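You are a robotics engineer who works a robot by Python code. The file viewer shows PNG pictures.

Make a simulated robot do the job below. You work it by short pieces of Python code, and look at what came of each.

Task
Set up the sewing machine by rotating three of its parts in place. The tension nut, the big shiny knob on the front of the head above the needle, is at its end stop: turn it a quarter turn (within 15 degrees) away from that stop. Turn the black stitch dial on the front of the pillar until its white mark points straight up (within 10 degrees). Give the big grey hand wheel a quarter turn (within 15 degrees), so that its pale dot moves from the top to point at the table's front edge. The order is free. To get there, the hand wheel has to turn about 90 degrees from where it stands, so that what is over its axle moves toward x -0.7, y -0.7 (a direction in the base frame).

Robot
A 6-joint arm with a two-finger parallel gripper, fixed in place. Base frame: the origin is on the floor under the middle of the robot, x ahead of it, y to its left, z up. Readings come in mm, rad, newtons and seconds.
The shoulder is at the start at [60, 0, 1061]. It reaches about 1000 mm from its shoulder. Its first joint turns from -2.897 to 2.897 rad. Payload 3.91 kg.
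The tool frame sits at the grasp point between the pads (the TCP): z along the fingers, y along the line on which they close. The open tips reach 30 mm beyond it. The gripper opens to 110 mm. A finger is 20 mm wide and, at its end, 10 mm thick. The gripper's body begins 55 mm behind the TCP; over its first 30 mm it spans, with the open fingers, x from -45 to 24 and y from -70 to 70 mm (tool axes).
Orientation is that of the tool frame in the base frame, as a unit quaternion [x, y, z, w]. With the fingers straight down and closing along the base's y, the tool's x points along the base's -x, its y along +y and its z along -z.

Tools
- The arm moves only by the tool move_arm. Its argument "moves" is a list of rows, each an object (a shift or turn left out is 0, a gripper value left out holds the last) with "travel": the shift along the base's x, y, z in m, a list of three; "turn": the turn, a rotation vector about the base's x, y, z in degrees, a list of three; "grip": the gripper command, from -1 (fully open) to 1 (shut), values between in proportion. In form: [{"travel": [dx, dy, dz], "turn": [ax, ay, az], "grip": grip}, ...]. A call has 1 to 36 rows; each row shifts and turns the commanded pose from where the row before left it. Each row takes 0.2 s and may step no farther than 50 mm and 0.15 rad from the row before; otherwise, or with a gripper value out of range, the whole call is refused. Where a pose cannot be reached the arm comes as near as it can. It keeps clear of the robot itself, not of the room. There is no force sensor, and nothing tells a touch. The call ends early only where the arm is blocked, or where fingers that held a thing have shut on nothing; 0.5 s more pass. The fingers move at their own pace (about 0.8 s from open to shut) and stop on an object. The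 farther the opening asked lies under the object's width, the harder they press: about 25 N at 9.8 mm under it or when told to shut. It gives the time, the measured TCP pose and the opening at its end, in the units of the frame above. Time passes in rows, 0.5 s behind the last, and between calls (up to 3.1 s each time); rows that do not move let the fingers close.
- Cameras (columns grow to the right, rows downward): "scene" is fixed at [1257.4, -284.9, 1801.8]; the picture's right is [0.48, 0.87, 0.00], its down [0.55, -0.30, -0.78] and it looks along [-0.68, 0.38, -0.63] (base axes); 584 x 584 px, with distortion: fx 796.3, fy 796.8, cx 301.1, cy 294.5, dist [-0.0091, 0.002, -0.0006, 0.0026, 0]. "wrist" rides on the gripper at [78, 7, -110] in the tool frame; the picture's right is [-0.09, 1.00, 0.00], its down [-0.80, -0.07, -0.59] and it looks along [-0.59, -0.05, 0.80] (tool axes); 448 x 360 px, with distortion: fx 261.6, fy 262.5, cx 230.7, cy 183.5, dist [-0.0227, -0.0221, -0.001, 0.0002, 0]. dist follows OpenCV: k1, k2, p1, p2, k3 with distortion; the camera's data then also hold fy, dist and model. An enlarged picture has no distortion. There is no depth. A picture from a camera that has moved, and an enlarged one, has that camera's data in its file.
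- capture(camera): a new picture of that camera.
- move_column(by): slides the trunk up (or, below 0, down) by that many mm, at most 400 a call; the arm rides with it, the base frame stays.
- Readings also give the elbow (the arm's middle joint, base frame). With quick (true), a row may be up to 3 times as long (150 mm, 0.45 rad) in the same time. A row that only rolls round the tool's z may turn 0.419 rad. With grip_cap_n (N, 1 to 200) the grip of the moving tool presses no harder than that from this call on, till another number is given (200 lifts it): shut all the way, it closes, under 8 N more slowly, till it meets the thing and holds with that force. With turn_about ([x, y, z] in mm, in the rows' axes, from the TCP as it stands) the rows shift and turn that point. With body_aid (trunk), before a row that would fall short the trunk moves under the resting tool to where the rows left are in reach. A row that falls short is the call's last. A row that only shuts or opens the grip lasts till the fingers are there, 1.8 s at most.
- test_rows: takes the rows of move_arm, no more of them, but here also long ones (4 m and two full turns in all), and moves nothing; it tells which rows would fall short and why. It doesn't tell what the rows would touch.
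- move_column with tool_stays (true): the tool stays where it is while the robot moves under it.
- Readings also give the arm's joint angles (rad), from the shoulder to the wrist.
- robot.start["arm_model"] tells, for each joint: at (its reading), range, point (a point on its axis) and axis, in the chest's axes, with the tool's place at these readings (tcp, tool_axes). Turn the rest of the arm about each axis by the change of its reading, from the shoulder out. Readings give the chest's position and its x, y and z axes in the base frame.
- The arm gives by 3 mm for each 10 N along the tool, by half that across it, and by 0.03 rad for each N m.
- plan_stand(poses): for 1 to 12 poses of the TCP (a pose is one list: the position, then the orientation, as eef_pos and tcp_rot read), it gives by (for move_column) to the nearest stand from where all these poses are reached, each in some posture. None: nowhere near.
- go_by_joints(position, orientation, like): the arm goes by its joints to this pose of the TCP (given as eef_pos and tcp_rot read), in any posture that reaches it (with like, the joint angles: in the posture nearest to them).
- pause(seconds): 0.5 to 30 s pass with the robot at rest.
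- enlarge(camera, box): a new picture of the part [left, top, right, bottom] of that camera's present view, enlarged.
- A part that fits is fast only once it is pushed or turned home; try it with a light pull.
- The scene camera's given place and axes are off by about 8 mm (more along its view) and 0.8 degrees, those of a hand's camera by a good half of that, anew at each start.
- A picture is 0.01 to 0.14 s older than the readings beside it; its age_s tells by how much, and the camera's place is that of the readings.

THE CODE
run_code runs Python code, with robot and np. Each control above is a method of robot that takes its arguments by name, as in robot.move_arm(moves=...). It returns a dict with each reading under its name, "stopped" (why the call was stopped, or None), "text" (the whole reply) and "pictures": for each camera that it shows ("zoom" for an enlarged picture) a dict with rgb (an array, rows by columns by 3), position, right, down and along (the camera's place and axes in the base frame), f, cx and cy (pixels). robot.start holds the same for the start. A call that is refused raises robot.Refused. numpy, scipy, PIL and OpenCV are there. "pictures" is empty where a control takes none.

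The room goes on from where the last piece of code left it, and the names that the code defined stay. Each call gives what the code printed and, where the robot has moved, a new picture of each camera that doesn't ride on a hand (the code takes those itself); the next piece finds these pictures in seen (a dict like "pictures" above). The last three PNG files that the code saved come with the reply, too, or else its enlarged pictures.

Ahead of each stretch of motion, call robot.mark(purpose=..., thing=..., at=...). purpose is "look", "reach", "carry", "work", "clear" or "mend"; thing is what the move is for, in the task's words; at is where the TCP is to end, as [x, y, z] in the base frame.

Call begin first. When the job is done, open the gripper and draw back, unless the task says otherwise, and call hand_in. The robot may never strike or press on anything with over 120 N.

Request:
begin()

```text
The code runs in /workdir/runs/start0.
t: 0.0
eef_pos: [160.6, 408.2, 1153.7]
tcp_rot: [0.0, 1.0, -0.001, 0.001]
grip_width: 109.9
joint angles: [-1.484, 0.288, 0.0, 1.504, 0.0, 1.349, 1.484]
elbow: [64.9, 72.1, 1487.5]
trunk travel left (down, up): [-476.0, 64.0]
chest position: [-0.4, 1.0, 1060.8]
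chest axes: [[1.0, 0.0, 0.0003], [0.0, 1.0, -0.0012], [-0.0003, 0.0012, 1.0]]
at 0 s; pictures: scene
```

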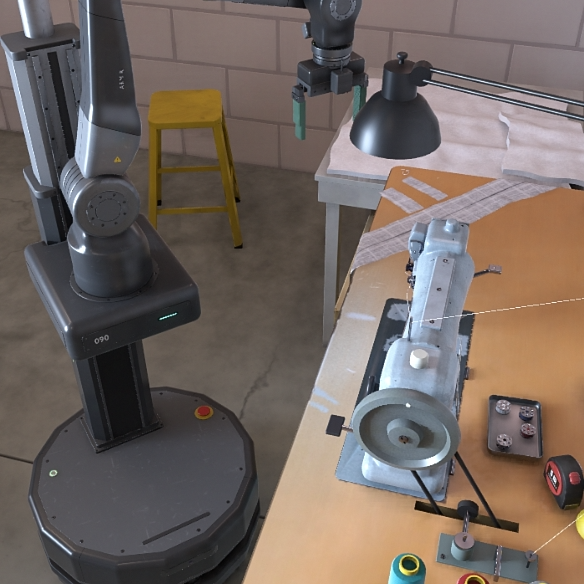

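```python
import pprint
s=robot.start
pprint.pprint({k:v for k,v in s.items() if k!='pictures'})
print({k:{a:b for a,b in v.items() if a!='rgb'} for k,v in s['pictures'].items()})
from PIL import Image
w=robot.capture(camera='wrist')
print({k:{a:b for a,b in v.items() if a!='rgb'} for k,v in w['pictures'].items()})
W0=w['pictures']['wrist']
Image.fromarray(W0['rgb']).resize((896,720),Image.LANCZOS).save('w0.png')
z=robot.enlarge(camera='scene',box=[310,330,490,510])
Z1=z['pictures']['zoom'];print({a:b for a,b in Z1.items() if a!='rgb'},Z1['rgb'].shape)
Image.fromarray(Z1['rgb']).save('z1.png')
z=robot.enlarge(camera='scene',box=[360,200,510,350])
Z2=z['pictures']['zoom']
Image.fromarray(Z2['rgb']).save('z2.png')
```

```text
{'arm_model': {'at': [-1.48336, 0.28798, 0.0, 1.50378, 0.0, 1.34984, 1.48336],
               'axis': [[-0.0003, 0.0012, -1.0],
                        [-0.9962, 0.0873, 0.0004],
                        [0.0, 0.0, 0.0],
                        [-0.9962, 0.0873, 0.0004],
                        [0.0851, 0.9722, -0.218],
                        [-0.9962, 0.0873, 0.0004],
                        [-0.0003, 0.0012, -1.0]],
               'point': [[60.3, -1.0, -179.9],
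                         [60.3, -1.2, 0.1],
                         [63.6, 35.1, 123.8],
                         [67.0, 72.2, 426.7],
                         [75.8, 173.3, 352.8],
                         [161.5, 405.7, 299.4],
                         [161.5, 405.7, 229.4]],
               'range': [[-2.86234, 2.86234],
                         [-1.46608, 2.05949],
                         [0.0, 0.0],
                         [0.03491, 2.6529],
                         [-2.86234, 2.86234],
                         [-2.00713, 2.00713],
                         [-3.00197, 3.00197]],
               'slides': [False, False, False, False, False, False, False],
               'tcp': [161.4, 405.9, 94.4],
               'tool_axes': [[-1.0, 0.0, 0.0003],
                             [0.0, 1.0, 0.0012],
                             [-0.0003, 0.0012, -1.0]]},
 'chest axes': [[1.0, 0.0, 0.0003],
                [0.0, 1.0, -0.0012],
                [-0.0003, 0.0012, 1.0]],
 'chest position': [-0.4, 1.0, 1060.8],
 'eef_pos': [160.6, 408.2, 1153.7],
 'elbow': [64.9, 72.1, 1487.5],
 'grip_width': 109.9,
 'joint angles': [-1.484, 0.288, 0.0, 1.504, 0.0, 1.349, 1.484],
 'stopped': None,
 't': 0.0,
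 'tcp_rot': [0.0, 1.0, -0.001, 0.001],
 'text': 't: 0.0\n'
         'eef_pos: [160.6, 408.2, 1153.7]\n'
         'tcp_rot: [0.0, 1.0, -0.001, 0.001]\n'
         'grip_width: 109.9\n'
         'joint angles: [-1.484, 0.288, 0.0, 1.504, 0.0, 1.349, 1.484]\n'
         'elbow: [64.9, 72.1, 1487.5]\n'
         'trunk travel left (down, up): [-476.0, 64.0]\n'
         'chest position: [-0.4, 1.0, 1060.8]\n'
         'chest axes: [[1.0, 0.0, 0.0003], [0.0, 1.0, -0.0012], [-0.0003, '
         '0.0012, 1.0]]',
 'trunk travel left (down, up)': [-476.0, 64.0]}
{'scene': {'position': array([1257.4, -284.9, 1801.8]), 'right': array([0.4846, 0.8747, 0.    ]), 'down': array([ 0.5488, -0.304 , -0.7787]), 'along': array([-0.6812,  0.3773, -0.6274]), 'f': 796.3, 'cx': 301.1, 'cy': 294.5, 'fy': 796.8, 'dist': array([-0.0091,  0.002 , -0.0006,  0.0026,  0.    ]), 'model': 'radial', 'age_s': 0.113}, 'wrist': {'position': array([  81.8,  415.6, 1265. ]), 'right': array([ 0.0883,  0.9961, -0.0014]), 'down': array([ 0.8003, -0.0701,  0.5956]), 'along': array([ 0.5932, -0.0537, -0.8033]), 'f': 261.6, 'cx': 230.7, 'cy': 183.5, 'fy': 262.5, 'dist': array([-0.0227, -0.0221, -0.001 ,  0.0002,  0.    ]), 'model': 'radial', 'age_s': 0.125}}
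{'wrist': {'position': array([  81.8,  415.6, 1265. ]), 'right': array([ 0.0883,  0.9961, -0.0014]), 'down': array([ 0.8003, -0.0701,  0.5956]), 'along': array([ 0.5932, -0.0537, -0.8033]), 'f': 261.6, 'cx': 230.7, 'cy': 183.5, 'fy': 262.5, 'dist': array([-0.0227, -0.0221, -0.001 ,  0.0002,  0.    ]), 'model': 'radial', 'age_s': 0.125}}
{'position': array([1257.4, -284.9, 1801.8]), 'right': array([0.4846, 0.8747, 0.    ]), 'down': array([ 0.5488, -0.304 , -0.7787]), 'along': array([-0.6812,  0.3773, -0.6274]), 'f': 2581.2, 'cx': -28.2, 'cy': -115.0, 'age_s': 0.113} (584, 584, 3)
at 0 s; pictures: w0.png, z1.png, z2.png
```

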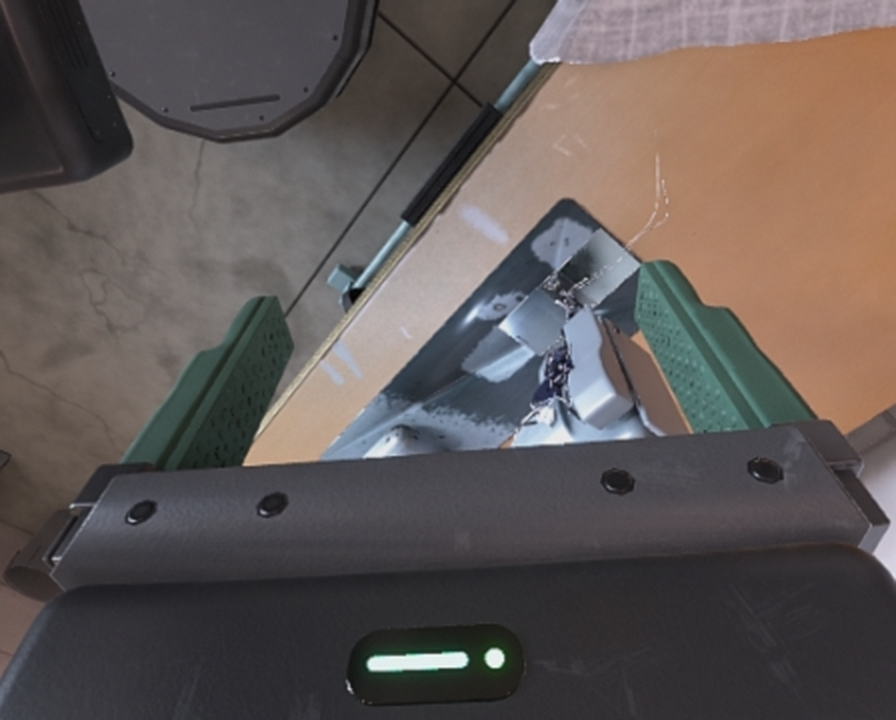

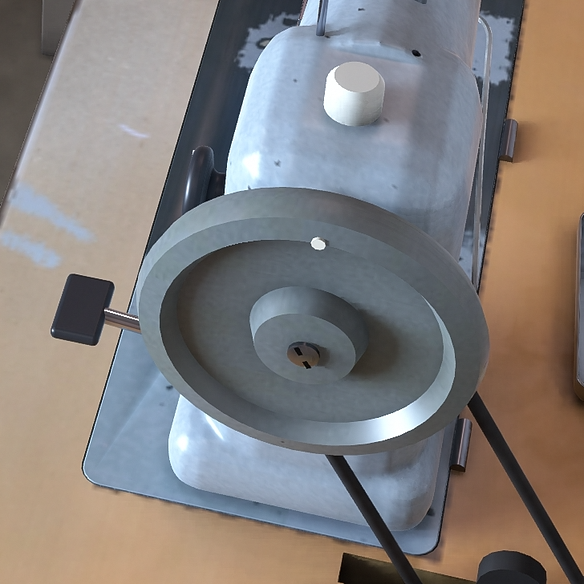

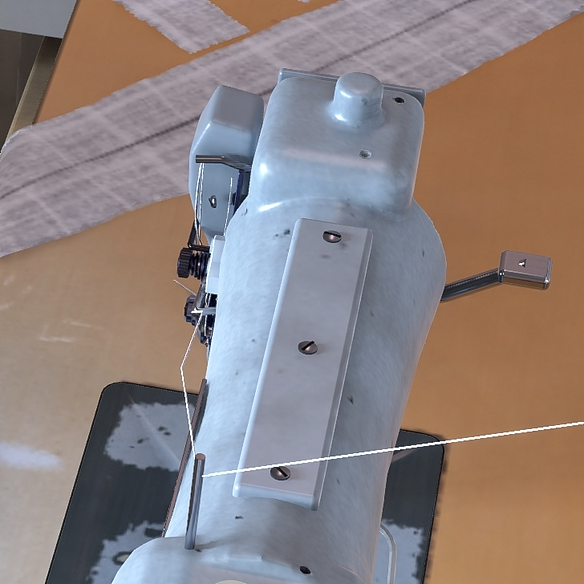

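```python
import cv2
from scipy.spatial.transform import Rotation as Rot
from scipy.optimize import least_squares
np.set_printoptions(precision=3,suppress=True)
def K(p): return np.array([[p['f'],0,p['cx']],[0,p.get('fy',p['f']),p['cy']],[0,0,1.]])
def D(p): return np.array(p.get('dist',np.zeros(5)),float)
def Rc(p):
    M=np.array([p['right'],p['down'],p['along']],float); u,_,vt=np.linalg.svd(M); return u@vt
def ray(p,uv):
    n=cv2.undistortPoints(np.array([[uv]],float),K(p),D(p))[0,0]
    d=Rc(p).T@np.array([n[0],n[1],1.]); return np.array(p['position'],float),d/np.linalg.norm(d)
def proj(p,X):
    X=np.atleast_2d(np.array(X,float)); c=(X-p['position'])@Rc(p).T
    return cv2.projectPoints(c,np.zeros(3),np.zeros(3),K(p),D(p))[0][:,0]
def tri(*obs):
    A=np.zeros((3,3));b=np.zeros(3);rs=[ray(p,uv) for p,uv in obs]
    for o,d in rs:
        M=np.eye(3)-np.outer(d,d);A+=M;b+=M@o
    X=np.linalg.solve(A,b)
    return X,[round(float(np.linalg.norm(np.cross(X-o,d))),1) for o,d in rs]
def onplane(p,uv,P,n):
    o,d=ray(p,uv);n=np.array(n,float);return o+d*((np.array(P)-o)@n)/(d@n)
def zoom(cam,box,name=None):
    z=robot.enlarge(camera=cam,box=box)['pictures']['zoom']
    if name: Image.fromarray(z['rgb']).save(name)
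    return z
S0=s['pictures']['scene']
print(tri((W0,(283,99.5)),(Z2,(106,384))))
ZW1=zoom('wrist',[220,90,350,220],'zw1.png')
ZW2=zoom('wrist',[130,110,260,240],'zw2.png')
ZS=zoom('scene',[290,0,584,294],'zs.png')
print(ZW1['rgb'].shape)
```

```text
(array([248.098, 486.688, 782.594]), [11.4, 11.4])
(358, 448, 3)
at 0 s; pictures: zw1.png, zw2.png, zs.png
```

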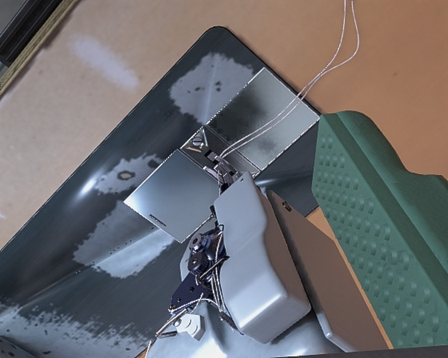

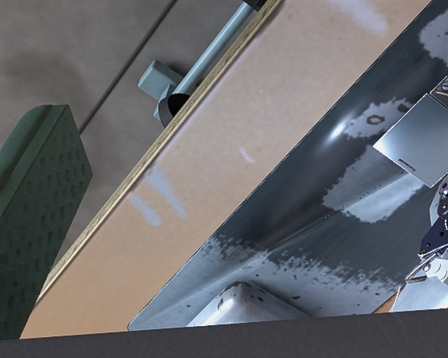

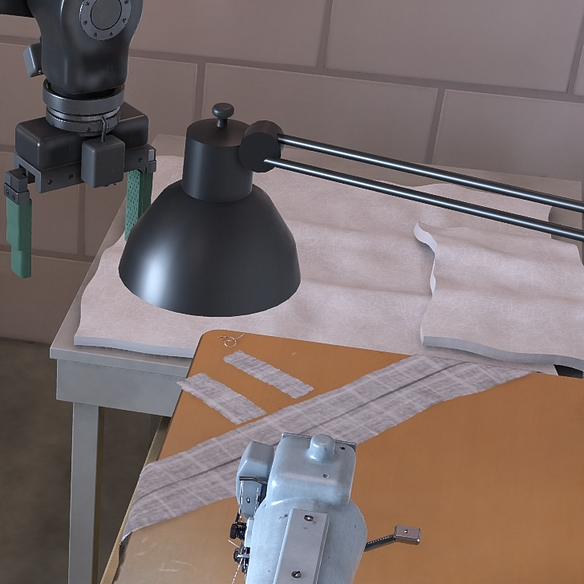

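```python
Z3=zoom('scene',[300,280,450,430],'z3.png')
print(tri((ZW1,(103,62)),(Z2,(18,457))))
print(tri((ZW2,(145,209)),(Z1,(28,248))))
print(tri((ZW2,(166,191)),(Z1,(52,212))))
print(tri((ZW2,(246,155)),(Z1,(130,131))))
print(tri((ZW2,(129,327)),(Z1,(84,480))))
tips=[[160.6,408.2-60,1123.7],[160.6,408.2+60,1123.7]]
print(proj(ZS,tips),proj(W0,tips)*2)
Z4=zoom('scene',[385,235,445,295],'z4.png')
Z5=zoom('scene',[380,384,584,584],'z5.png')
```

```text
(array([270.029, 413.129, 776.545]), [6.4, 6.4])
(array([433.628, 219.616, 772.087]), [11.7, 11.7])
(array([416.544, 243.148, 772.827]), [10.4, 10.4])
(array([384.551, 314.813, 774.888]), [11.9, 11.9])
(array([578.682, 168.115, 767.807]), [11.7, 11.7])
[[ 47.814 286.317]
 [160.969 255.994]] [[270.605 314.66 ]
 [658.548 284.582]]
at 0 s; pictures: z3.png, z4.png, z5.png
```

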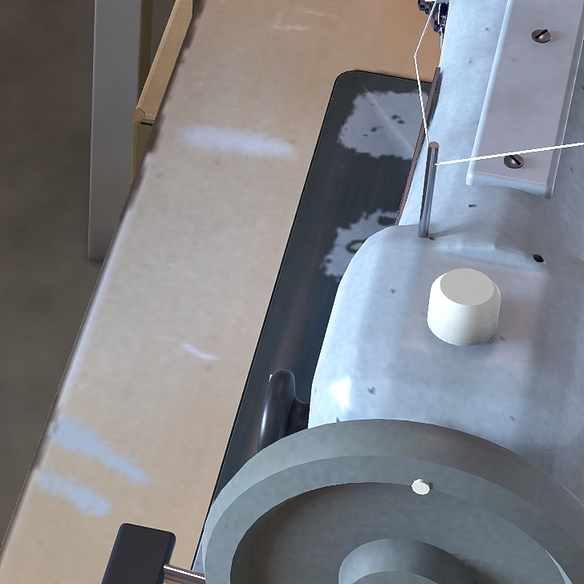

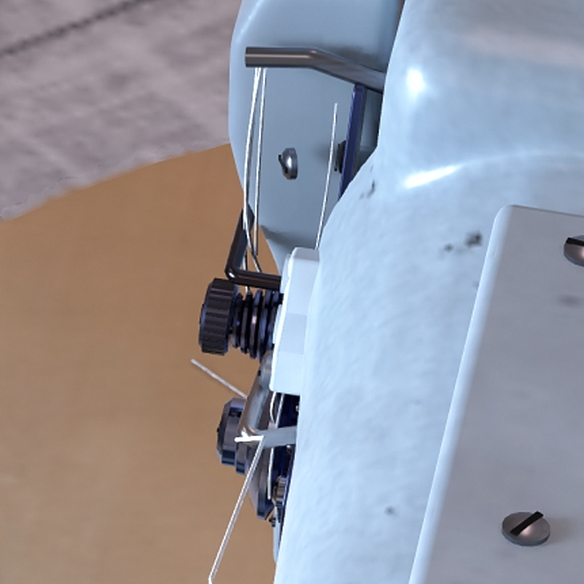

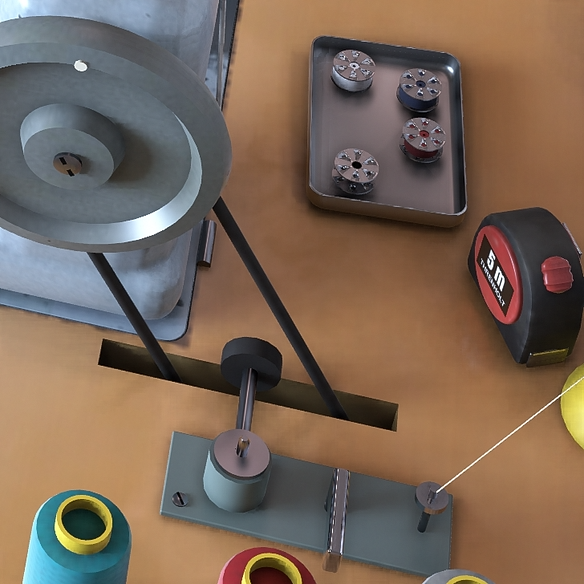

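```python
ZW3=zoom('wrist',[240,160,320,225])
Image.fromarray(ZW3['rgb']).resize((896,2*ZW3['rgb'].shape[0]),Image.LANCZOS).save('a.png')
Z6=zoom('scene',[275,45,385,155],'b.png')
ZW4=zoom('wrist',[0,0,448,360])
Image.fromarray(ZW4['rgb']).resize((896,2*ZW4['rgb'].shape[0]),Image.LANCZOS).save('c.png')
```

```text
at 0 s; pictures: a.png, b.png, c.png
```

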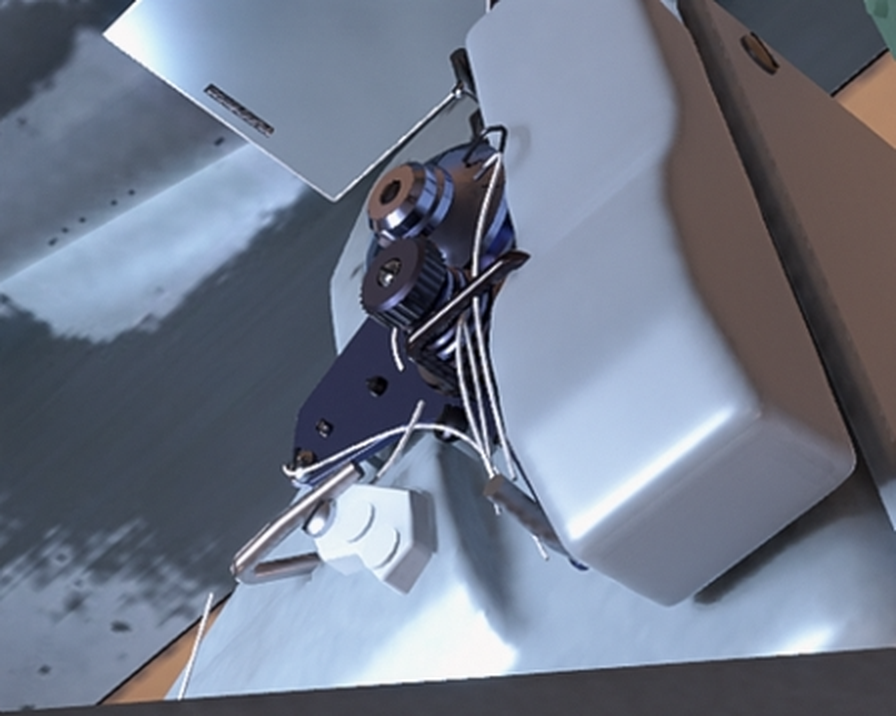

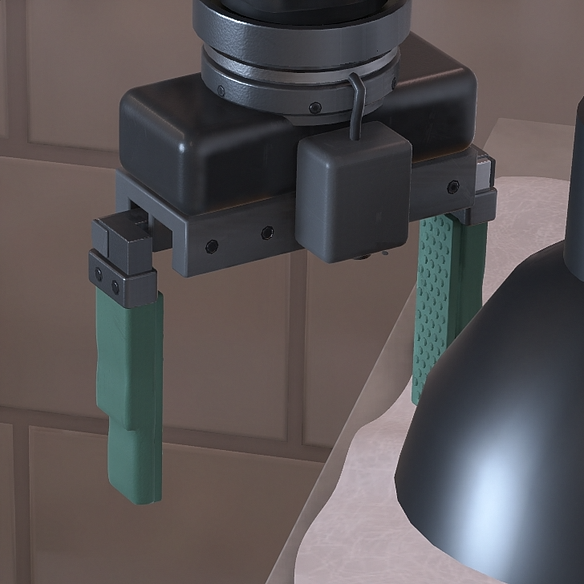

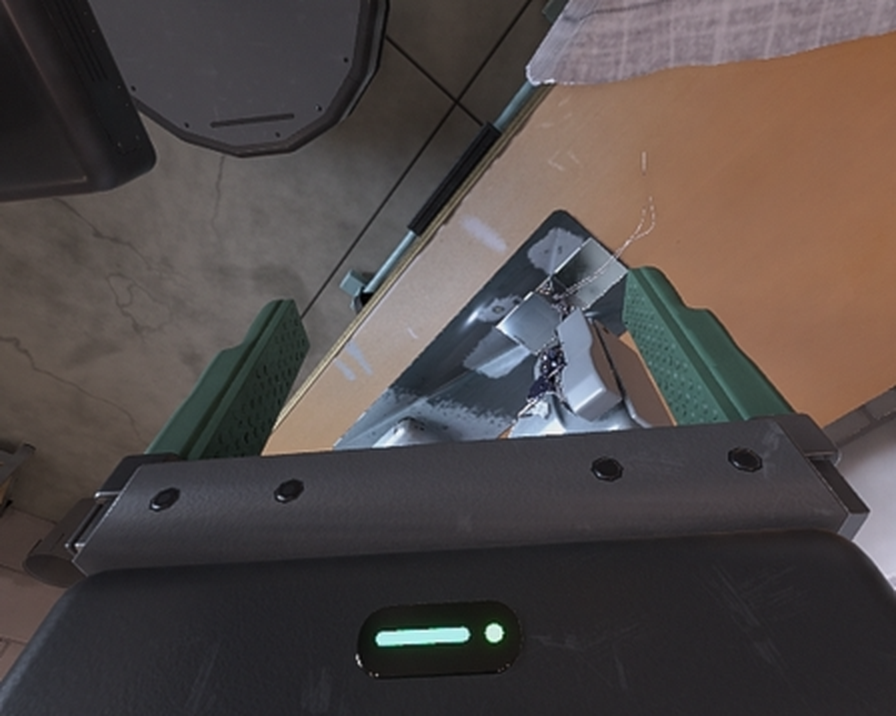

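```python
def corr(p,x):
    q=dict(p);R=Rot.from_rotvec(np.radians(x[:3])).as_matrix()
    for k in('right','down','along'):q[k]=R@np.array(p[k])
    q['position']=np.array(p['position'])+x[3:6];return q
pairs={'bedFL':((W0,(283,99.5)),(Z2,(106,384))),
'm1':((ZW2,(145,209)),(Z1,(28,248))),'m2':((ZW2,(166,191)),(Z1,(52,212))),'m3':((ZW2,(246,155)),(Z1,(130,131))),
'bedFR':((ZW2,(129,327)),(Z1,(84,480))),'m4':((ZW1,(103,62)),(Z3,(237,142))),
'black':((ZW3,(195,136)),(Z4,(203,316))),'nut':((ZW3,(195,96.5)),(Z4,(219,431))),
'guide':((ZW3,(119,286)),(Z4,(246,430))),'guide2':((ZW3,(206,172)),(Z4,(230,274)))}
def res(x):
    r=[]
    for k,((a,ua),(b,ub)) in pairs.items():
        o1,d1=ray(corr(a,x[6:]),ua);o2,d2=ray(corr(b,x[:6]),ub);n=np.cross(d1,d2);n/=np.linalg.norm(n)
        r.append((o1-o2)@n/1.5)
    r+=list((proj(corr(Z6,x[:6]),[160.6+10,408.2-55,1123.7])[0]-[161,500])/4)
    r+=list(x[:3]/.5)+list(x[3:6]/6)+list(x[6:9]/.3)+list(x[9:]/3)
    return r
sol=least_squares(res,np.zeros(12));X0=sol.x;print(X0,np.array(res(X0)))
PT={}
for k,((a,ua),(b,ub)) in pairs.items():
    PT[k],e=tri((corr(a,X0[6:]),ua),(corr(b,X0[:6]),ub));print(k,PT[k],e)
sc=lambda p:corr(p,X0[:6]); wc=lambda p:corr(p,X0[6:])
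zt=778
for p,pts in((sc(Z1),[(83,465),(218,2)]),(sc(S0),[(243,584),(345,300)]),(wc(W0),[(162,228),(278,102)]),(wc(W0),[(130,218),(277,34)]),(sc(Z1),[(440,540),(523,2)])):
    a,b=[onplane(p,u,[0,0,zt],[0,0,1]) for u in pts];print(a,b,np.degrees(np.arctan2(*(a-b)[1::-1])))
o,d=ray(sc(ZS),(210,272))
for t in(1100,1200,1300,1400):print(o+d*t,t*182/ZS['f'],proj(wc(W0),o+d*t)*2)
```

```text
[ 0.241 -0.547 -0.529  4.189  5.236 -2.025  0.042 -0.039 -0.149  0.851
  1.058 -0.341] [ 1.309  0.209 -1.522  0.876  1.033 -1.843  0.004 -0.062 -0.191 -0.022
  0.442  0.145  0.481 -1.094 -1.057  0.698  0.873 -0.337  0.139 -0.129
 -0.497  0.284  0.353 -0.114]
bedFL [260.291 500.133 766.128] [1.0, 1.0]
m1 [446.245 226.931 763.508] [0.2, 0.2]
m2 [429.308 250.691 763.833] [1.1, 1.1]
m3 [397.924 323.215 764.391] [0.7, 0.7]
bedFR [591.945 174.237 760.864] [0.8, 0.8]
m4 [279.633 420.955 764.865] [1.4, 1.4]
black [348.675 465.919 917.166] [0.0, 0.0]
nut [352.867 469.5   891.174] [0.0, 0.0]
guide [394.965 440.916 931.128] [0.1, 0.1]
guide2 [353.063 467.584 929.324] [0.0, 0.0]
[594.659 170.376 778.   ] [342.509 418.357 778.   ] -44.5224791626066
[696.182 -44.134 778.   ] [234.133 413.245 778.   ] -44.709026141438
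[572.281 188.154 778.   ] [260.482 489.738 778.   ] -44.04589614822564
[529.153 114.459 778.   ] [146.418 486.756 778.   ] -44.208015704478946
[715.878 296.428 778.   ] [430.506 577.244 778.   ] -44.53897844004875
[ 486.859  309.602 1287.369] 126.62070710265006 [[ 330.395 1015.002]]
[ 416.429  363.172 1240.787] 138.13168047561825 [[411.17  932.188]]
[ 345.999  416.741 1194.205] 149.64265384858643 [[519.115 771.98 ]]
[ 275.569  470.311 1147.622] 161.15362722155461 [[640.705 570.99 ]]
at 0 s; pictures: none, as the robot has not moved
```

```python
AM=s['arm_model']
def fk(q,chest=np.array([-0.4,1,1060.8])):
    R=np.eye(3);t=np.zeros(3);pts=[]
    for i in range(7):
        a=np.array(AM['axis'][i]);p=np.array(AM['point'][i]);pts.append(R@p+t+chest)
        if np.linalg.norm(a)<.5: continue
        Ri=Rot.from_rotvec(a/np.linalg.norm(a)*(q[i]-AM['at'][i])).as_matrix()
        t=t+R@(p-Ri@p);R=R@Ri
    return R@np.array(AM['tcp'])+t+chest,R@np.array(AM['tool_axes']).T,np.array(pts)
idx=[0,1,3,4,5,6]
def ik(P,R,q0,chest=np.array([-0.4,1,1060.8])):
    def f(x):
        q=np.zeros(7);q[idx]=x;p,r,_=fk(q,chest)
        return np.r_[(p-P)/200,Rot.from_matrix(r@R.T).as_rotvec()]
    so=least_squares(f,np.array(q0)[idx]);q=np.zeros(7);q[idx]=so.x;return q,np.linalg.norm(so.fun)
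def setaz(a):
    global N,U,UP
    a=np.radians(a);N=np.array([np.cos(a),np.sin(a),0]);U=np.array([N[1],-N[0],0]);UP=np.array([0,0,1.])
setaz(45.5)
mc=lambda P:np.array([P@U,P@N,P[2]])
bc=lambda m:m[0]*U+m[1]*N+m[2]*UP
def Rfront(roll=0,pitch=0):
    # roll: clockwise as seen from the front; 0 = camera below. pitch: fingers dip
    R=np.array([-UP,np.cross(N,-UP),N]).T
    return Rot.from_rotvec(-U*np.radians(pitch)).as_matrix()@Rot.from_rotvec(N*np.radians(roll)).as_matrix()@R
cur=dict(s)
CP=np.array(s['eef_pos']);CR=Rot.from_quat(s['tcp_rot']).as_matrix()
def ease(n):
    v=np.minimum(1,np.minimum(np.arange(1,n+1),np.arange(n,0,-1))/2.5);return np.cumsum(v)/v.sum()
def line(P0,R0,P1,R1,n):
    rv=Rot.from_matrix(R1@R0.T).as_rotvec()
    return [(P0+(P1-P0)*t,Rot.from_rotvec(rv*t).as_matrix()@R0) for t in ease(n)]
def rows(poses,grip=None):
    p,r=CP,CR;out=[]
    for i,(P,R) in enumerate(poses):
        d={'travel':((P-p)/1000).tolist(),'turn':np.degrees(Rot.from_matrix(R@r.T).as_rotvec()).tolist()}
        g=grip[i] if isinstance(grip,(list,np.ndarray)) else grip
        if g is not None:d['grip']=float(g)
        out.append(d);p,r=P,R
    return out
def go(poses,grip=None,**kw):
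    global CP,CR,cur
    cur=robot.move_arm(moves=rows(poses,grip),**kw);CP,CR=poses[-1]
    print(cur['text']);print('err',mc(np.array(cur['eef_pos'])-CP),np.degrees(mc(Rot.from_matrix(Rot.from_quat(cur['tcp_rot']).as_matrix()@CR.T).as_rotvec())))
    return cur
def check(poses):
    q=np.array(cur['joint angles'])
    for P,R in poses:
        q,e=ik(P,R,q,np.array(cur['chest position']));pts=fk(q,np.array(cur['chest position']))[2]
        print(mc(P).round(),q.round(2),round(e,3),'wrist',mc(pts[5]).round(),'elbow',mc(pts[3]).round())
    print(robot.test_rows(moves=rows(poses))['text'])
gw=lambda w:1-2*w/110
print({k:mc(v).round() for k,v in PT.items()})
Ppre=PT['nut']-105*N
path=line(CP,CR,Ppre,Rfront(0),16);check(path)
for nn in (550,560,570): print('dial',mc(onplane(sc(Z3),(280,372),nn*N,N)))
for nn in (620,628,635): print('wheel',mc(onplane(sc(Z1),(303,356),nn*N,N)))
```

```text
{'bedFL': array([-165.,  539.,  766.]), 'm1': array([159., 475., 764.]), 'm2': array([130., 480., 764.]), 'm3': array([ 57., 509., 764.]), 'bedFR': array([300., 539., 761.]), 'm4': array([-96., 496., 765.]), 'black': array([-78., 577., 917.]), 'nut': array([-77., 582., 891.]), 'guide': array([-27., 591., 931.]), 'guide2': array([-76., 581., 929.])}
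[-169.  406. 1146.] [-1.5   0.29  0.    1.54 -0.04  1.3   1.49] 0.0 wrist [-173.  397. 1351.] elbow [  -5.   99. 1487.]
[-164.  410. 1132.] [-1.52  0.28  0.    1.61 -0.13  1.19  1.51] 0.0 wrist [-174.  384. 1335.] elbow [  -5.   96. 1488.]
[-157.  415. 1114.] [-1.54  0.28  0.    1.7  -0.25  1.06  1.56] 0.0 wrist [-175.  368. 1312.] elbow [  -5.   94. 1488.]
[-151.  420. 1095.] [-1.56  0.29  0.    1.8  -0.4   0.92  1.65] 0.0 wrist [-174.  352. 1287.] elbow [  -8.   95. 1488.]
[-144.  425. 1077.] [-1.57  0.3   0.    1.91 -0.6   0.79  1.78] 0.0 wrist [-172.  337. 1260.] elbow [ -14.  100. 1486.]
[-138.  430. 1059.] [-1.56  0.33  0.    2.02 -0.87  0.67  1.99] 0.0 wrist [-169.  323. 1230.] elbow [ -22.  109. 1484.]
[-131.  435. 1041.] [-1.52  0.38  0.    2.12 -1.24  0.6   2.29] 0.0 wrist [-165.  309. 1199.] elbow [ -31.  126. 1479.]
[-124.  440. 1022.] [-1.44  0.44  0.    2.19 -1.67  0.59  2.62] 0.0 wrist [-159.  297. 1165.] elbow [ -39.  151. 1472.]
[-118.  446. 1004.] [-1.37  0.51  0.    2.24 -2.04  0.68  2.9 ] 0.0 wrist [-151.  287. 1130.] elbow [ -48.  183. 1460.]
[-111.  451.  986.] [-1.31  0.61  0.    2.27 -2.3   0.83  3.09] 0.0 wrist [-143.  279. 1094.] elbow [ -59.  221. 1442.]
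[-105.  456.  968.] [-1.27  0.73  0.    2.28 -2.48  1.03  3.21] 0.0 wrist [-133.  273. 1056.] elbow [ -71.  265. 1414.]
[-98. 461. 950.] [-1.22  0.87  0.    2.29 -2.6   1.25  3.27] 0.0 wrist [-121.  269. 1017.] elbow [ -79.  311. 1377.]
[-92. 466. 931.] [-1.17  1.01  0.    2.27 -2.69  1.47  3.29] 0.0 wrist [-109.  267.  978.] elbow [ -81.  357. 1331.]
[-85. 471. 913.] [-1.11  1.16  0.    2.24 -2.78  1.68  3.28] 0.0 wrist [-95. 268. 938.] elbow [ -73.  397. 1281.]
[-80. 475. 898.] [-1.06  1.26  0.    2.19 -2.85  1.83  3.25] 0.0 wrist [-83. 270. 907.] elbow [ -59.  423. 1240.]
[-77. 477. 891.] [-1.03  1.31  0.    2.17 -2.89  1.9   3.22] 0.0 wrist [-77. 272. 891.] elbow [ -51.  434. 1220.]
would fall short: row 10, 11, 12, 13, 14, 15, 16 (row 10: joint 6 at its end (1 is at the shoulder); short by 9.0 mm and 0.052 rad; another posture of the arm reaches the last pose; with body_aid the robot looks for a place from which the rows are in reach)
dial [ 56.892 550.    761.224]
dial [133.972 560.    838.274]
dial [211.052 570.    915.324]
wheel [ 17.702 620.    559.942]
wheel [150.829 628.    713.034]
wheel [267.315 635.    846.989]
at 0 s; pictures: scene
```

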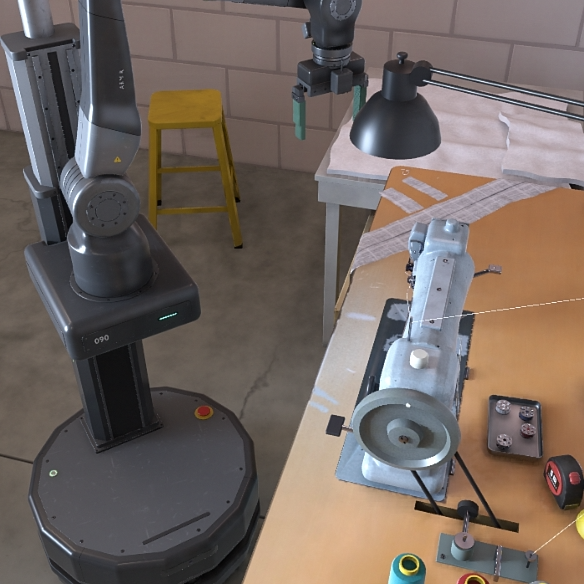

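```python
q0=np.array(s['joint angles'])
for dz in (-140,-180):
    ch=np.array([-0.4,1,1060.8+dz])
    for back in (105,):
        q1,e=ik(PT['nut']-back*N,Rfront(0),[-1,.7,0,2.1,.3,-1.4,0],ch);print(dz,q1,e)
        for t in np.linspace(0,1,11):
            p,R,pts=fk(q0+(q1-q0)*t,ch)
            print(mc(p).round(),'tips',mc(p+R@[0,65,30]).round(),mc(p+R@[0,-65,30]).round(),'cam',mc(p+R@[100,7,-110]).round(),'elb',mc(pts[3]).round())
    for nm,P,R,g in (('nut',PT['nut']-25*N,Rfront(0),q1),('dialpre',bc([210,460,890]),Rfront(0),q1),('dial',bc([210,545,890]),Rfront(0),q1),('wheeltop',bc([340,640,1030]),Rfront(0,90),[0,.7,0,1,0,1.5,0]),('wheelfront',bc([340,560,950]),Rfront(0,0),[0,.7,0,2,-.8,-1.2,0])):
        q,e=ik(P,R,g,ch);print(nm,q,round(e,3),mc(fk(q,ch)[2][3]).round())
```

```text
-140 [-1.47   0.778  0.     2.146  0.688 -1.401 -0.139] 5.930120123465992e-10
[-171.  403. 1015.] tips [-216.  449.  985.] [-125.  357.  985.] cam [-247.  338. 1125.] elb [  -4.   99. 1347.]
[-203.  423.  972.] tips [-258.  465.  954.] [-157.  386.  931.] cam [-253.  339. 1084.] elb [ -17.  115. 1343.]
[-228.  441.  937.] tips [-288.  479.  930.] [-184.  415.  886.] cam [-255.  339. 1041.] elb [ -30.  131. 1338.]
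[-243.  459.  908.] tips [-306.  492.  913.] [-203.  444.  851.] cam [-254.  341.  998.] elb [ -43.  147. 1332.]
[-248.  476.  886.] tips [-312.  505.  899.] [-210.  472.  825.] cam [-249.  343.  954.] elb [ -55.  162. 1325.]
[-241.  490.  870.] tips [-305.  515.  889.] [-204.  499.  809.] cam [-240.  347.  911.] elb [ -67.  178. 1317.]
[-222.  502.  860.] tips [-287.  524.  881.] [-182.  522.  804.] cam [-225.  353.  872.] elb [ -79.  193. 1308.]
[-193.  508.  857.] tips [-259.  528.  877.] [-148.  536.  809.] cam [-202.  360.  838.] elb [ -91.  208. 1298.]
[-157.  506.  860.] tips [-224.  528.  876.] [-105.  540.  825.] cam [-170.  366.  812.] elb [-102.  222. 1287.]
[-117.  496.  872.] tips [-184.  521.  881.] [-57. 531. 853.] cam [-131.  369.  795.] elb [-113.  236. 1275.]
[-77. 477. 891.] tips [-142.  507.  891.] [-12. 507. 891.] cam [-84. 367. 791.] elb [-123.  249. 1263.]
nut [-1.329  0.798  0.     1.962  0.569 -1.244 -0.203] 0.0 [ -96.  277. 1257.]
dialpre [-0.348  0.821  0.     2.305 -0.447 -1.556  0.006] 0.0 [ 164.  295. 1251.]
dial [-0.464  0.832  0.     2.087 -0.338 -1.359  0.072] 0.0 [ 135.  310. 1248.]
wheeltop [-0.431  0.886  0.     0.538 -0.001  1.718 -0.363] 0.0 [ 150.  323. 1232.]
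wheelfront [-0.15   0.757  0.     1.873 -0.712 -1.168  0.324] 0.0 [ 199.  249. 1268.]
-180 [-1.467  0.62   0.     2.147  0.708 -1.28  -0.241] 9.276225978644236e-10
[-171.  403.  975.] tips [-216.  449.  945.] [-125.  357.  945.] cam [-247.  338. 1085.] elb [  -4.   99. 1307.]
[-201.  420.  939.] tips [-256.  462.  921.] [-155.  384.  898.] cam [-250.  335. 1051.] elb [ -13.  110. 1305.]
[-225.  437.  910.] tips [-286.  473.  904.] [-181.  412.  859.] cam [-249.  333. 1014.] elb [ -21.  121. 1302.]
[-240.  453.  888.] tips [-304.  484.  893.] [-200.  440.  830.] cam [-247.  333.  976.] elb [ -30.  132. 1298.]
[-246.  469.  872.] tips [-311.  495.  886.] [-208.  468.  811.] cam [-242.  335.  937.] elb [ -39.  143. 1294.]
[-240.  483.  862.] tips [-305.  505.  882.] [-203.  495.  802.] cam [-233.  340.  900.] elb [ -47.  153. 1289.]
[-223.  495.  857.] tips [-288.  514.  879.] [-184.  519.  801.] cam [-219.  347.  865.] elb [ -55.  164. 1284.]
[-196.  503.  857.] tips [-262.  520.  877.] [-152.  534.  810.] cam [-198.  355.  835.] elb [ -64.  174. 1279.]
[-160.  503.  862.] tips [-227.  521.  878.] [-109.  539.  828.] cam [-168.  364.  811.] elb [ -72.  185. 1273.]
[-119.  495.  874.] tips [-187.  518.  882.] [-60. 531. 856.] cam [-130.  368.  796.] elb [ -79.  195. 1267.]
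[-77. 477. 891.] tips [-142.  507.  891.] [-12. 507. 891.] cam [-84. 367. 791.] elb [ -87.  205. 1260.]
nut [-1.327  0.675  0.     1.961  0.593 -1.14  -0.275] 0.0 [ -73.  240. 1248.]
dialpre [-0.347  0.67   0.     2.31  -0.452 -1.425  0.069] 0.0 [ 142.  247. 1249.]
dial [-0.463  0.712  0.     2.092 -0.349 -1.252  0.112] 0.0 [ 122.  272. 1239.]
wheeltop [-0.431  0.895  0.     0.411 -0.001  1.836 -0.363] 0.0 [ 151.  326. 1189.]
wheelfront [-0.146  0.67   0.     1.863 -0.745 -1.097  0.397] 0.0 [ 181.  223. 1249.]
at 0 s; pictures: none, as the robot has not moved
```

```python
P1=bc([-77,445,925]);R1=Rfront(0,15)
ch=np.array([-0.4,1,1060.8-150])
q1,e=ik(P1,R1,[-1,.7,0,2.1,.3,-1.4,0],ch);print(q1,e)
ok=True
for t in np.linspace(0,1,11):
    p,R,pts=fk(q0+(q1-q0)*t,ch);T=[mc(p+R@[0,y,30]) for y in(65,-65)]
    print(mc(p).round(),T[0].round(),T[1].round())
    ok&=max(T[0][1],T[1][1])<530 and min(T[0][2],T[1][2])>810
assert ok
robot.mark(purpose='reach',thing='tension nut',at=P1.tolist())
cur=robot.move_column(by=-150);print(cur['text'])
cur=robot.go_by_joints(position=P1.tolist(),orientation=Rot.from_matrix(R1).as_quat().tolist(),like=q1.tolist());print(cur['text'])
CP,CR=P1,R1
def wpic(name='w.png'):
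    c=robot.capture(camera='wrist');p=c['pictures']['wrist'];p['P']=np.array(c.get('eef_pos',cur['eef_pos']));p['R']=Rot.from_quat(c.get('tcp_rot',cur['tcp_rot'])).as_matrix()
    if name:Image.fromarray(p['rgb']).resize((896,720),Image.LANCZOS).save(name)
    return p
W1=wpic()
```

```text
[-1.486  0.367  0.     2.152  0.937 -0.871 -0.509] 1.7011410486577283e-11
[-171.  403. 1005.] [-216.  449.  975.] [-125.  357.  975.]
[-198.  409.  977.] [-255.  449.  959.] [-152.  373.  937.]
[-221.  415.  956.] [-285.  448.  950.] [-177.  390.  906.]
[-237.  423.  941.] [-304.  450.  946.] [-196.  410.  884.]
[-244.  432.  931.] [-311.  453.  944.] [-207.  431.  870.]
[-241.  442.  924.] [-308.  459.  942.] [-206.  453.  863.]
[-227.  452.  919.] [-295.  466.  939.] [-190.  474.  862.]
[-202.  459.  917.] [-271.  472.  934.] [-161.  489.  867.]
[-168.  462.  917.] [-237.  477.  928.] [-118.  496.  878.]
[-125.  458.  919.] [-193.  478.  922.] [-67. 492. 895.]
[-77. 445. 925.] [-142.  474.  917.] [-12. 474. 917.]
t: 2.4
eef_pos: [160.0, 407.8, 1005.6]
tcp_rot: [0.0, 1.0, -0.001, 0.001]
grip_width: 109.9
joint angles: [-1.484, 0.29, 0.0, 1.503, 0.0, 1.351, 1.484]
elbow: [63.3, 72.0, 1337.3]
trunk travel left (down, up): [-326.0, 214.0]
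chest position: [-1.1, 1.0, 911.6]
chest axes: [[1.0, 0.0, 0.0003], [0.0, 1.0, -0.0012], [-0.0003, 0.0012, 1.0]]
t: 5.9
eef_pos: [257.2, 370.8, 924.3]
tcp_rot: [-0.306, 0.733, 0.237, 0.56]
grip_width: 109.9
joint angles: [-1.485, 0.37, 0.0, 2.155, 0.93, -0.873, -0.496]
elbow: [70.7, 109.4, 1331.8]
trunk travel left (down, up): [-326.0, 214.0]
chest position: [-1.1, 0.7, 911.6]
chest axes: [[1.0, 0.0, 0.0003], [0.0, 1.0, -0.0009], [-0.0003, 0.0009, 1.0]]
at 6 s; pictures: scene, w.png
```

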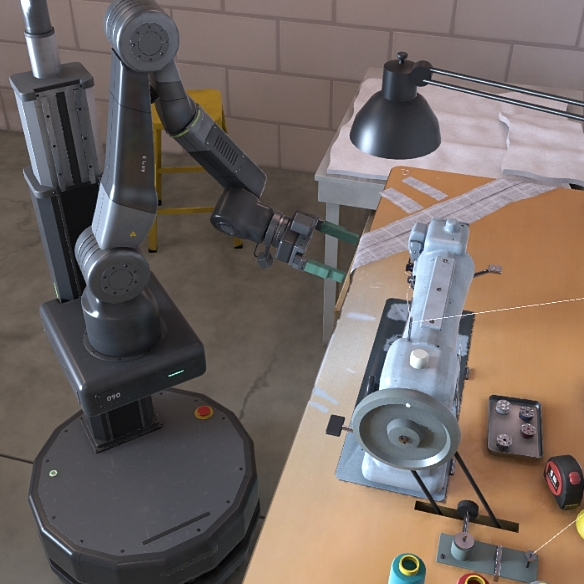

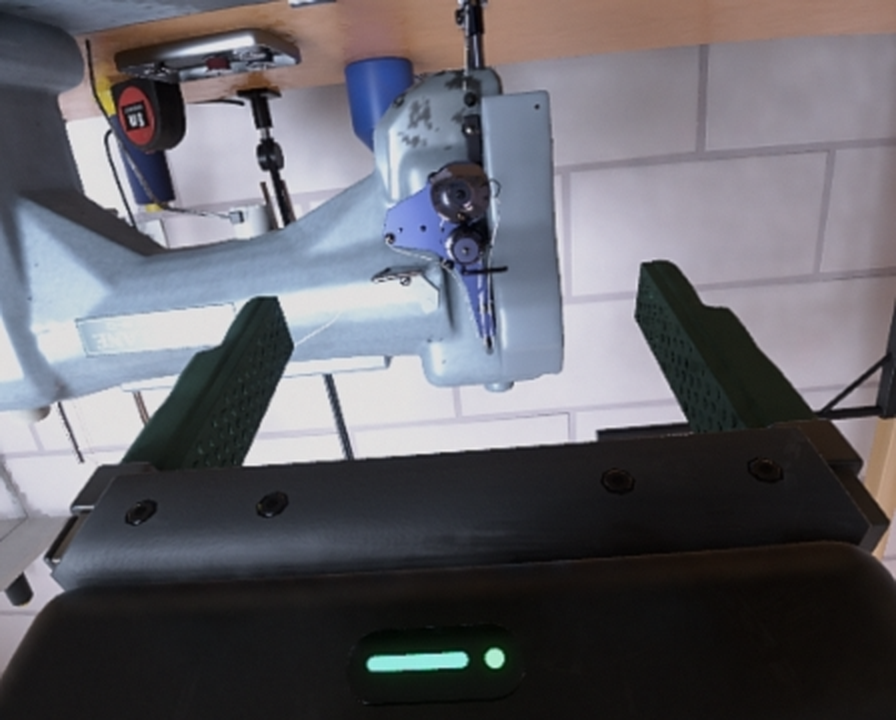

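```python
def wz(c,half,name=None,flip=False):
    box=[c[0]-half,c[1]-half*0.8,c[0]+half,c[1]+half*0.8]
    z=zoom('wrist',[int(round(b)) for b in box]);z['P']=np.array(cur['eef_pos']);z['R']=Rot.from_quat(cur['tcp_rot']).as_matrix()
    h,w=z['rgb'].shape[:2]
    z['rgb']=np.array(Image.fromarray(z['rgb']).resize((2*w,2*h),Image.LANCZOS));z['f']*=2;z['cx']=2*z['cx']+.5;z['cy']=2*z['cy']+.5
    if 'fy' in z:z['fy']*=2
    if name:Image.fromarray(z['rgb']).save(name)
    return z
A1=wz((230,108),38,'a.png')
A2=wz((220,110),100,'b.png')
Z7=zoom('scene',[270,200,370,300],'c.png')
print(proj(A1,[PT['nut'],PT['black']]))
```

```text
[[449.331 224.082]
 [480.994 556.218]]
at 6 s; pictures: a.png, b.png, c.png
```

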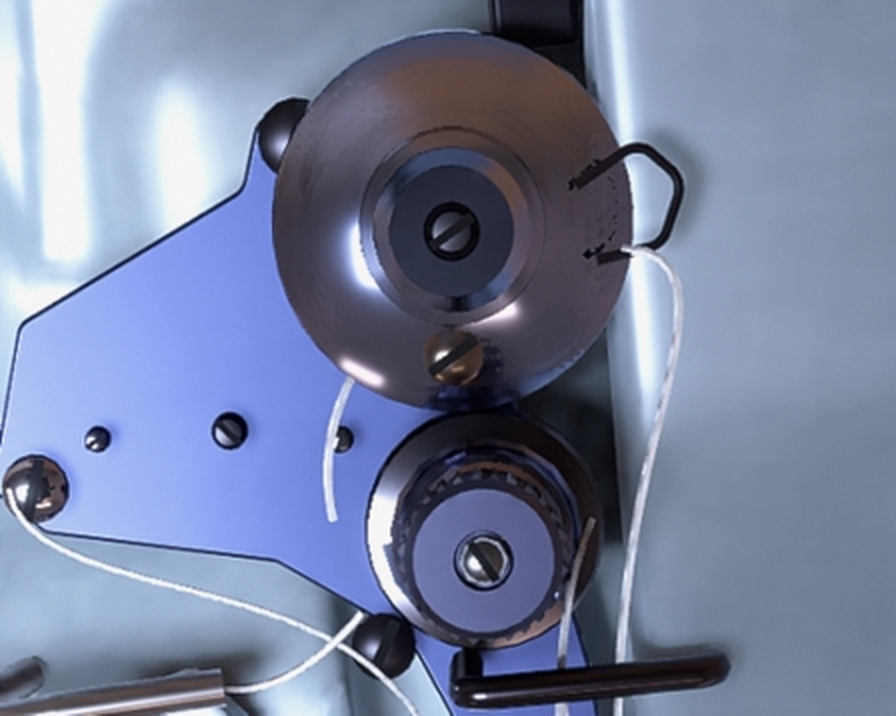

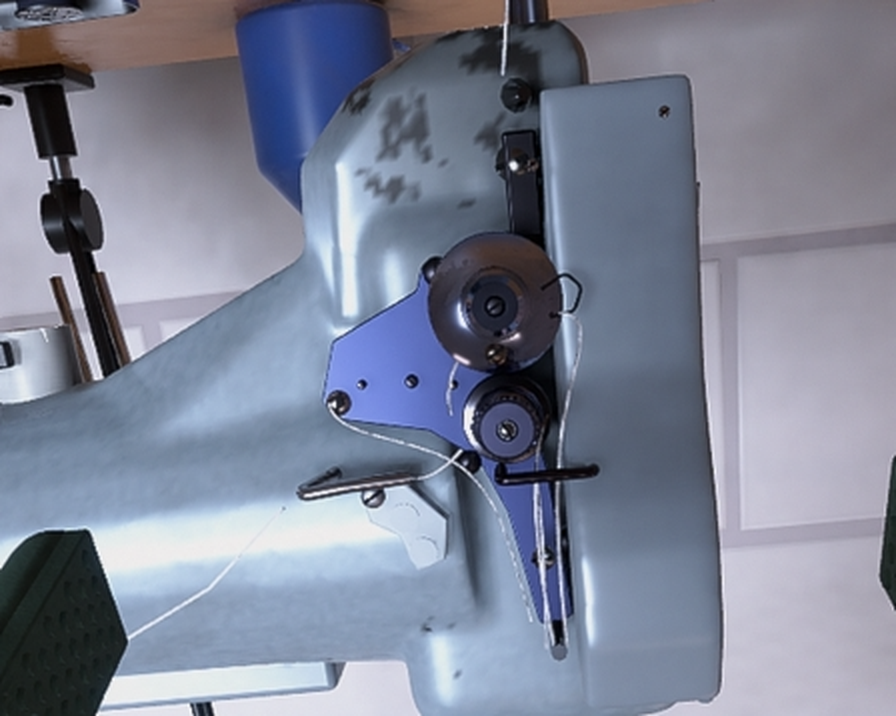

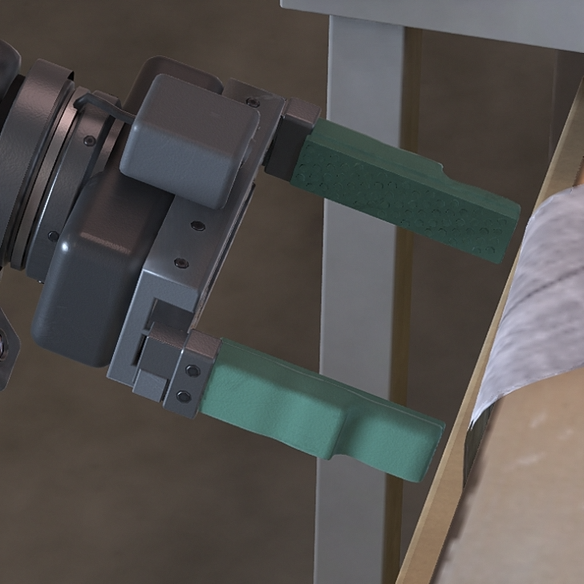

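```python
F1=wz((133,165),38,'a.png')
F2=wz((332,150),38,'b.png')
A3=wz((45,100),45,'c.png')
for F,y in((F1,-55),(F2,55)):
    print(proj(F,[F['P']+F['R']@[x,y,30] for x in(10,-10)]))
print(W1['R'].T@(W1['position']-W1['P']), W1['R'].T@Rc(W1).T)
```

```text
[[468.583  99.216]
 [579.095 423.854]]
[[323.794 105.054]
 [278.232 453.155]]
[  77.641    8.498 -109.243] [[-0.085 -0.801 -0.592]
 [ 0.996 -0.068 -0.051]
 [ 0.001 -0.595  0.804]]
at 6 s; pictures: a.png, b.png, c.png
```

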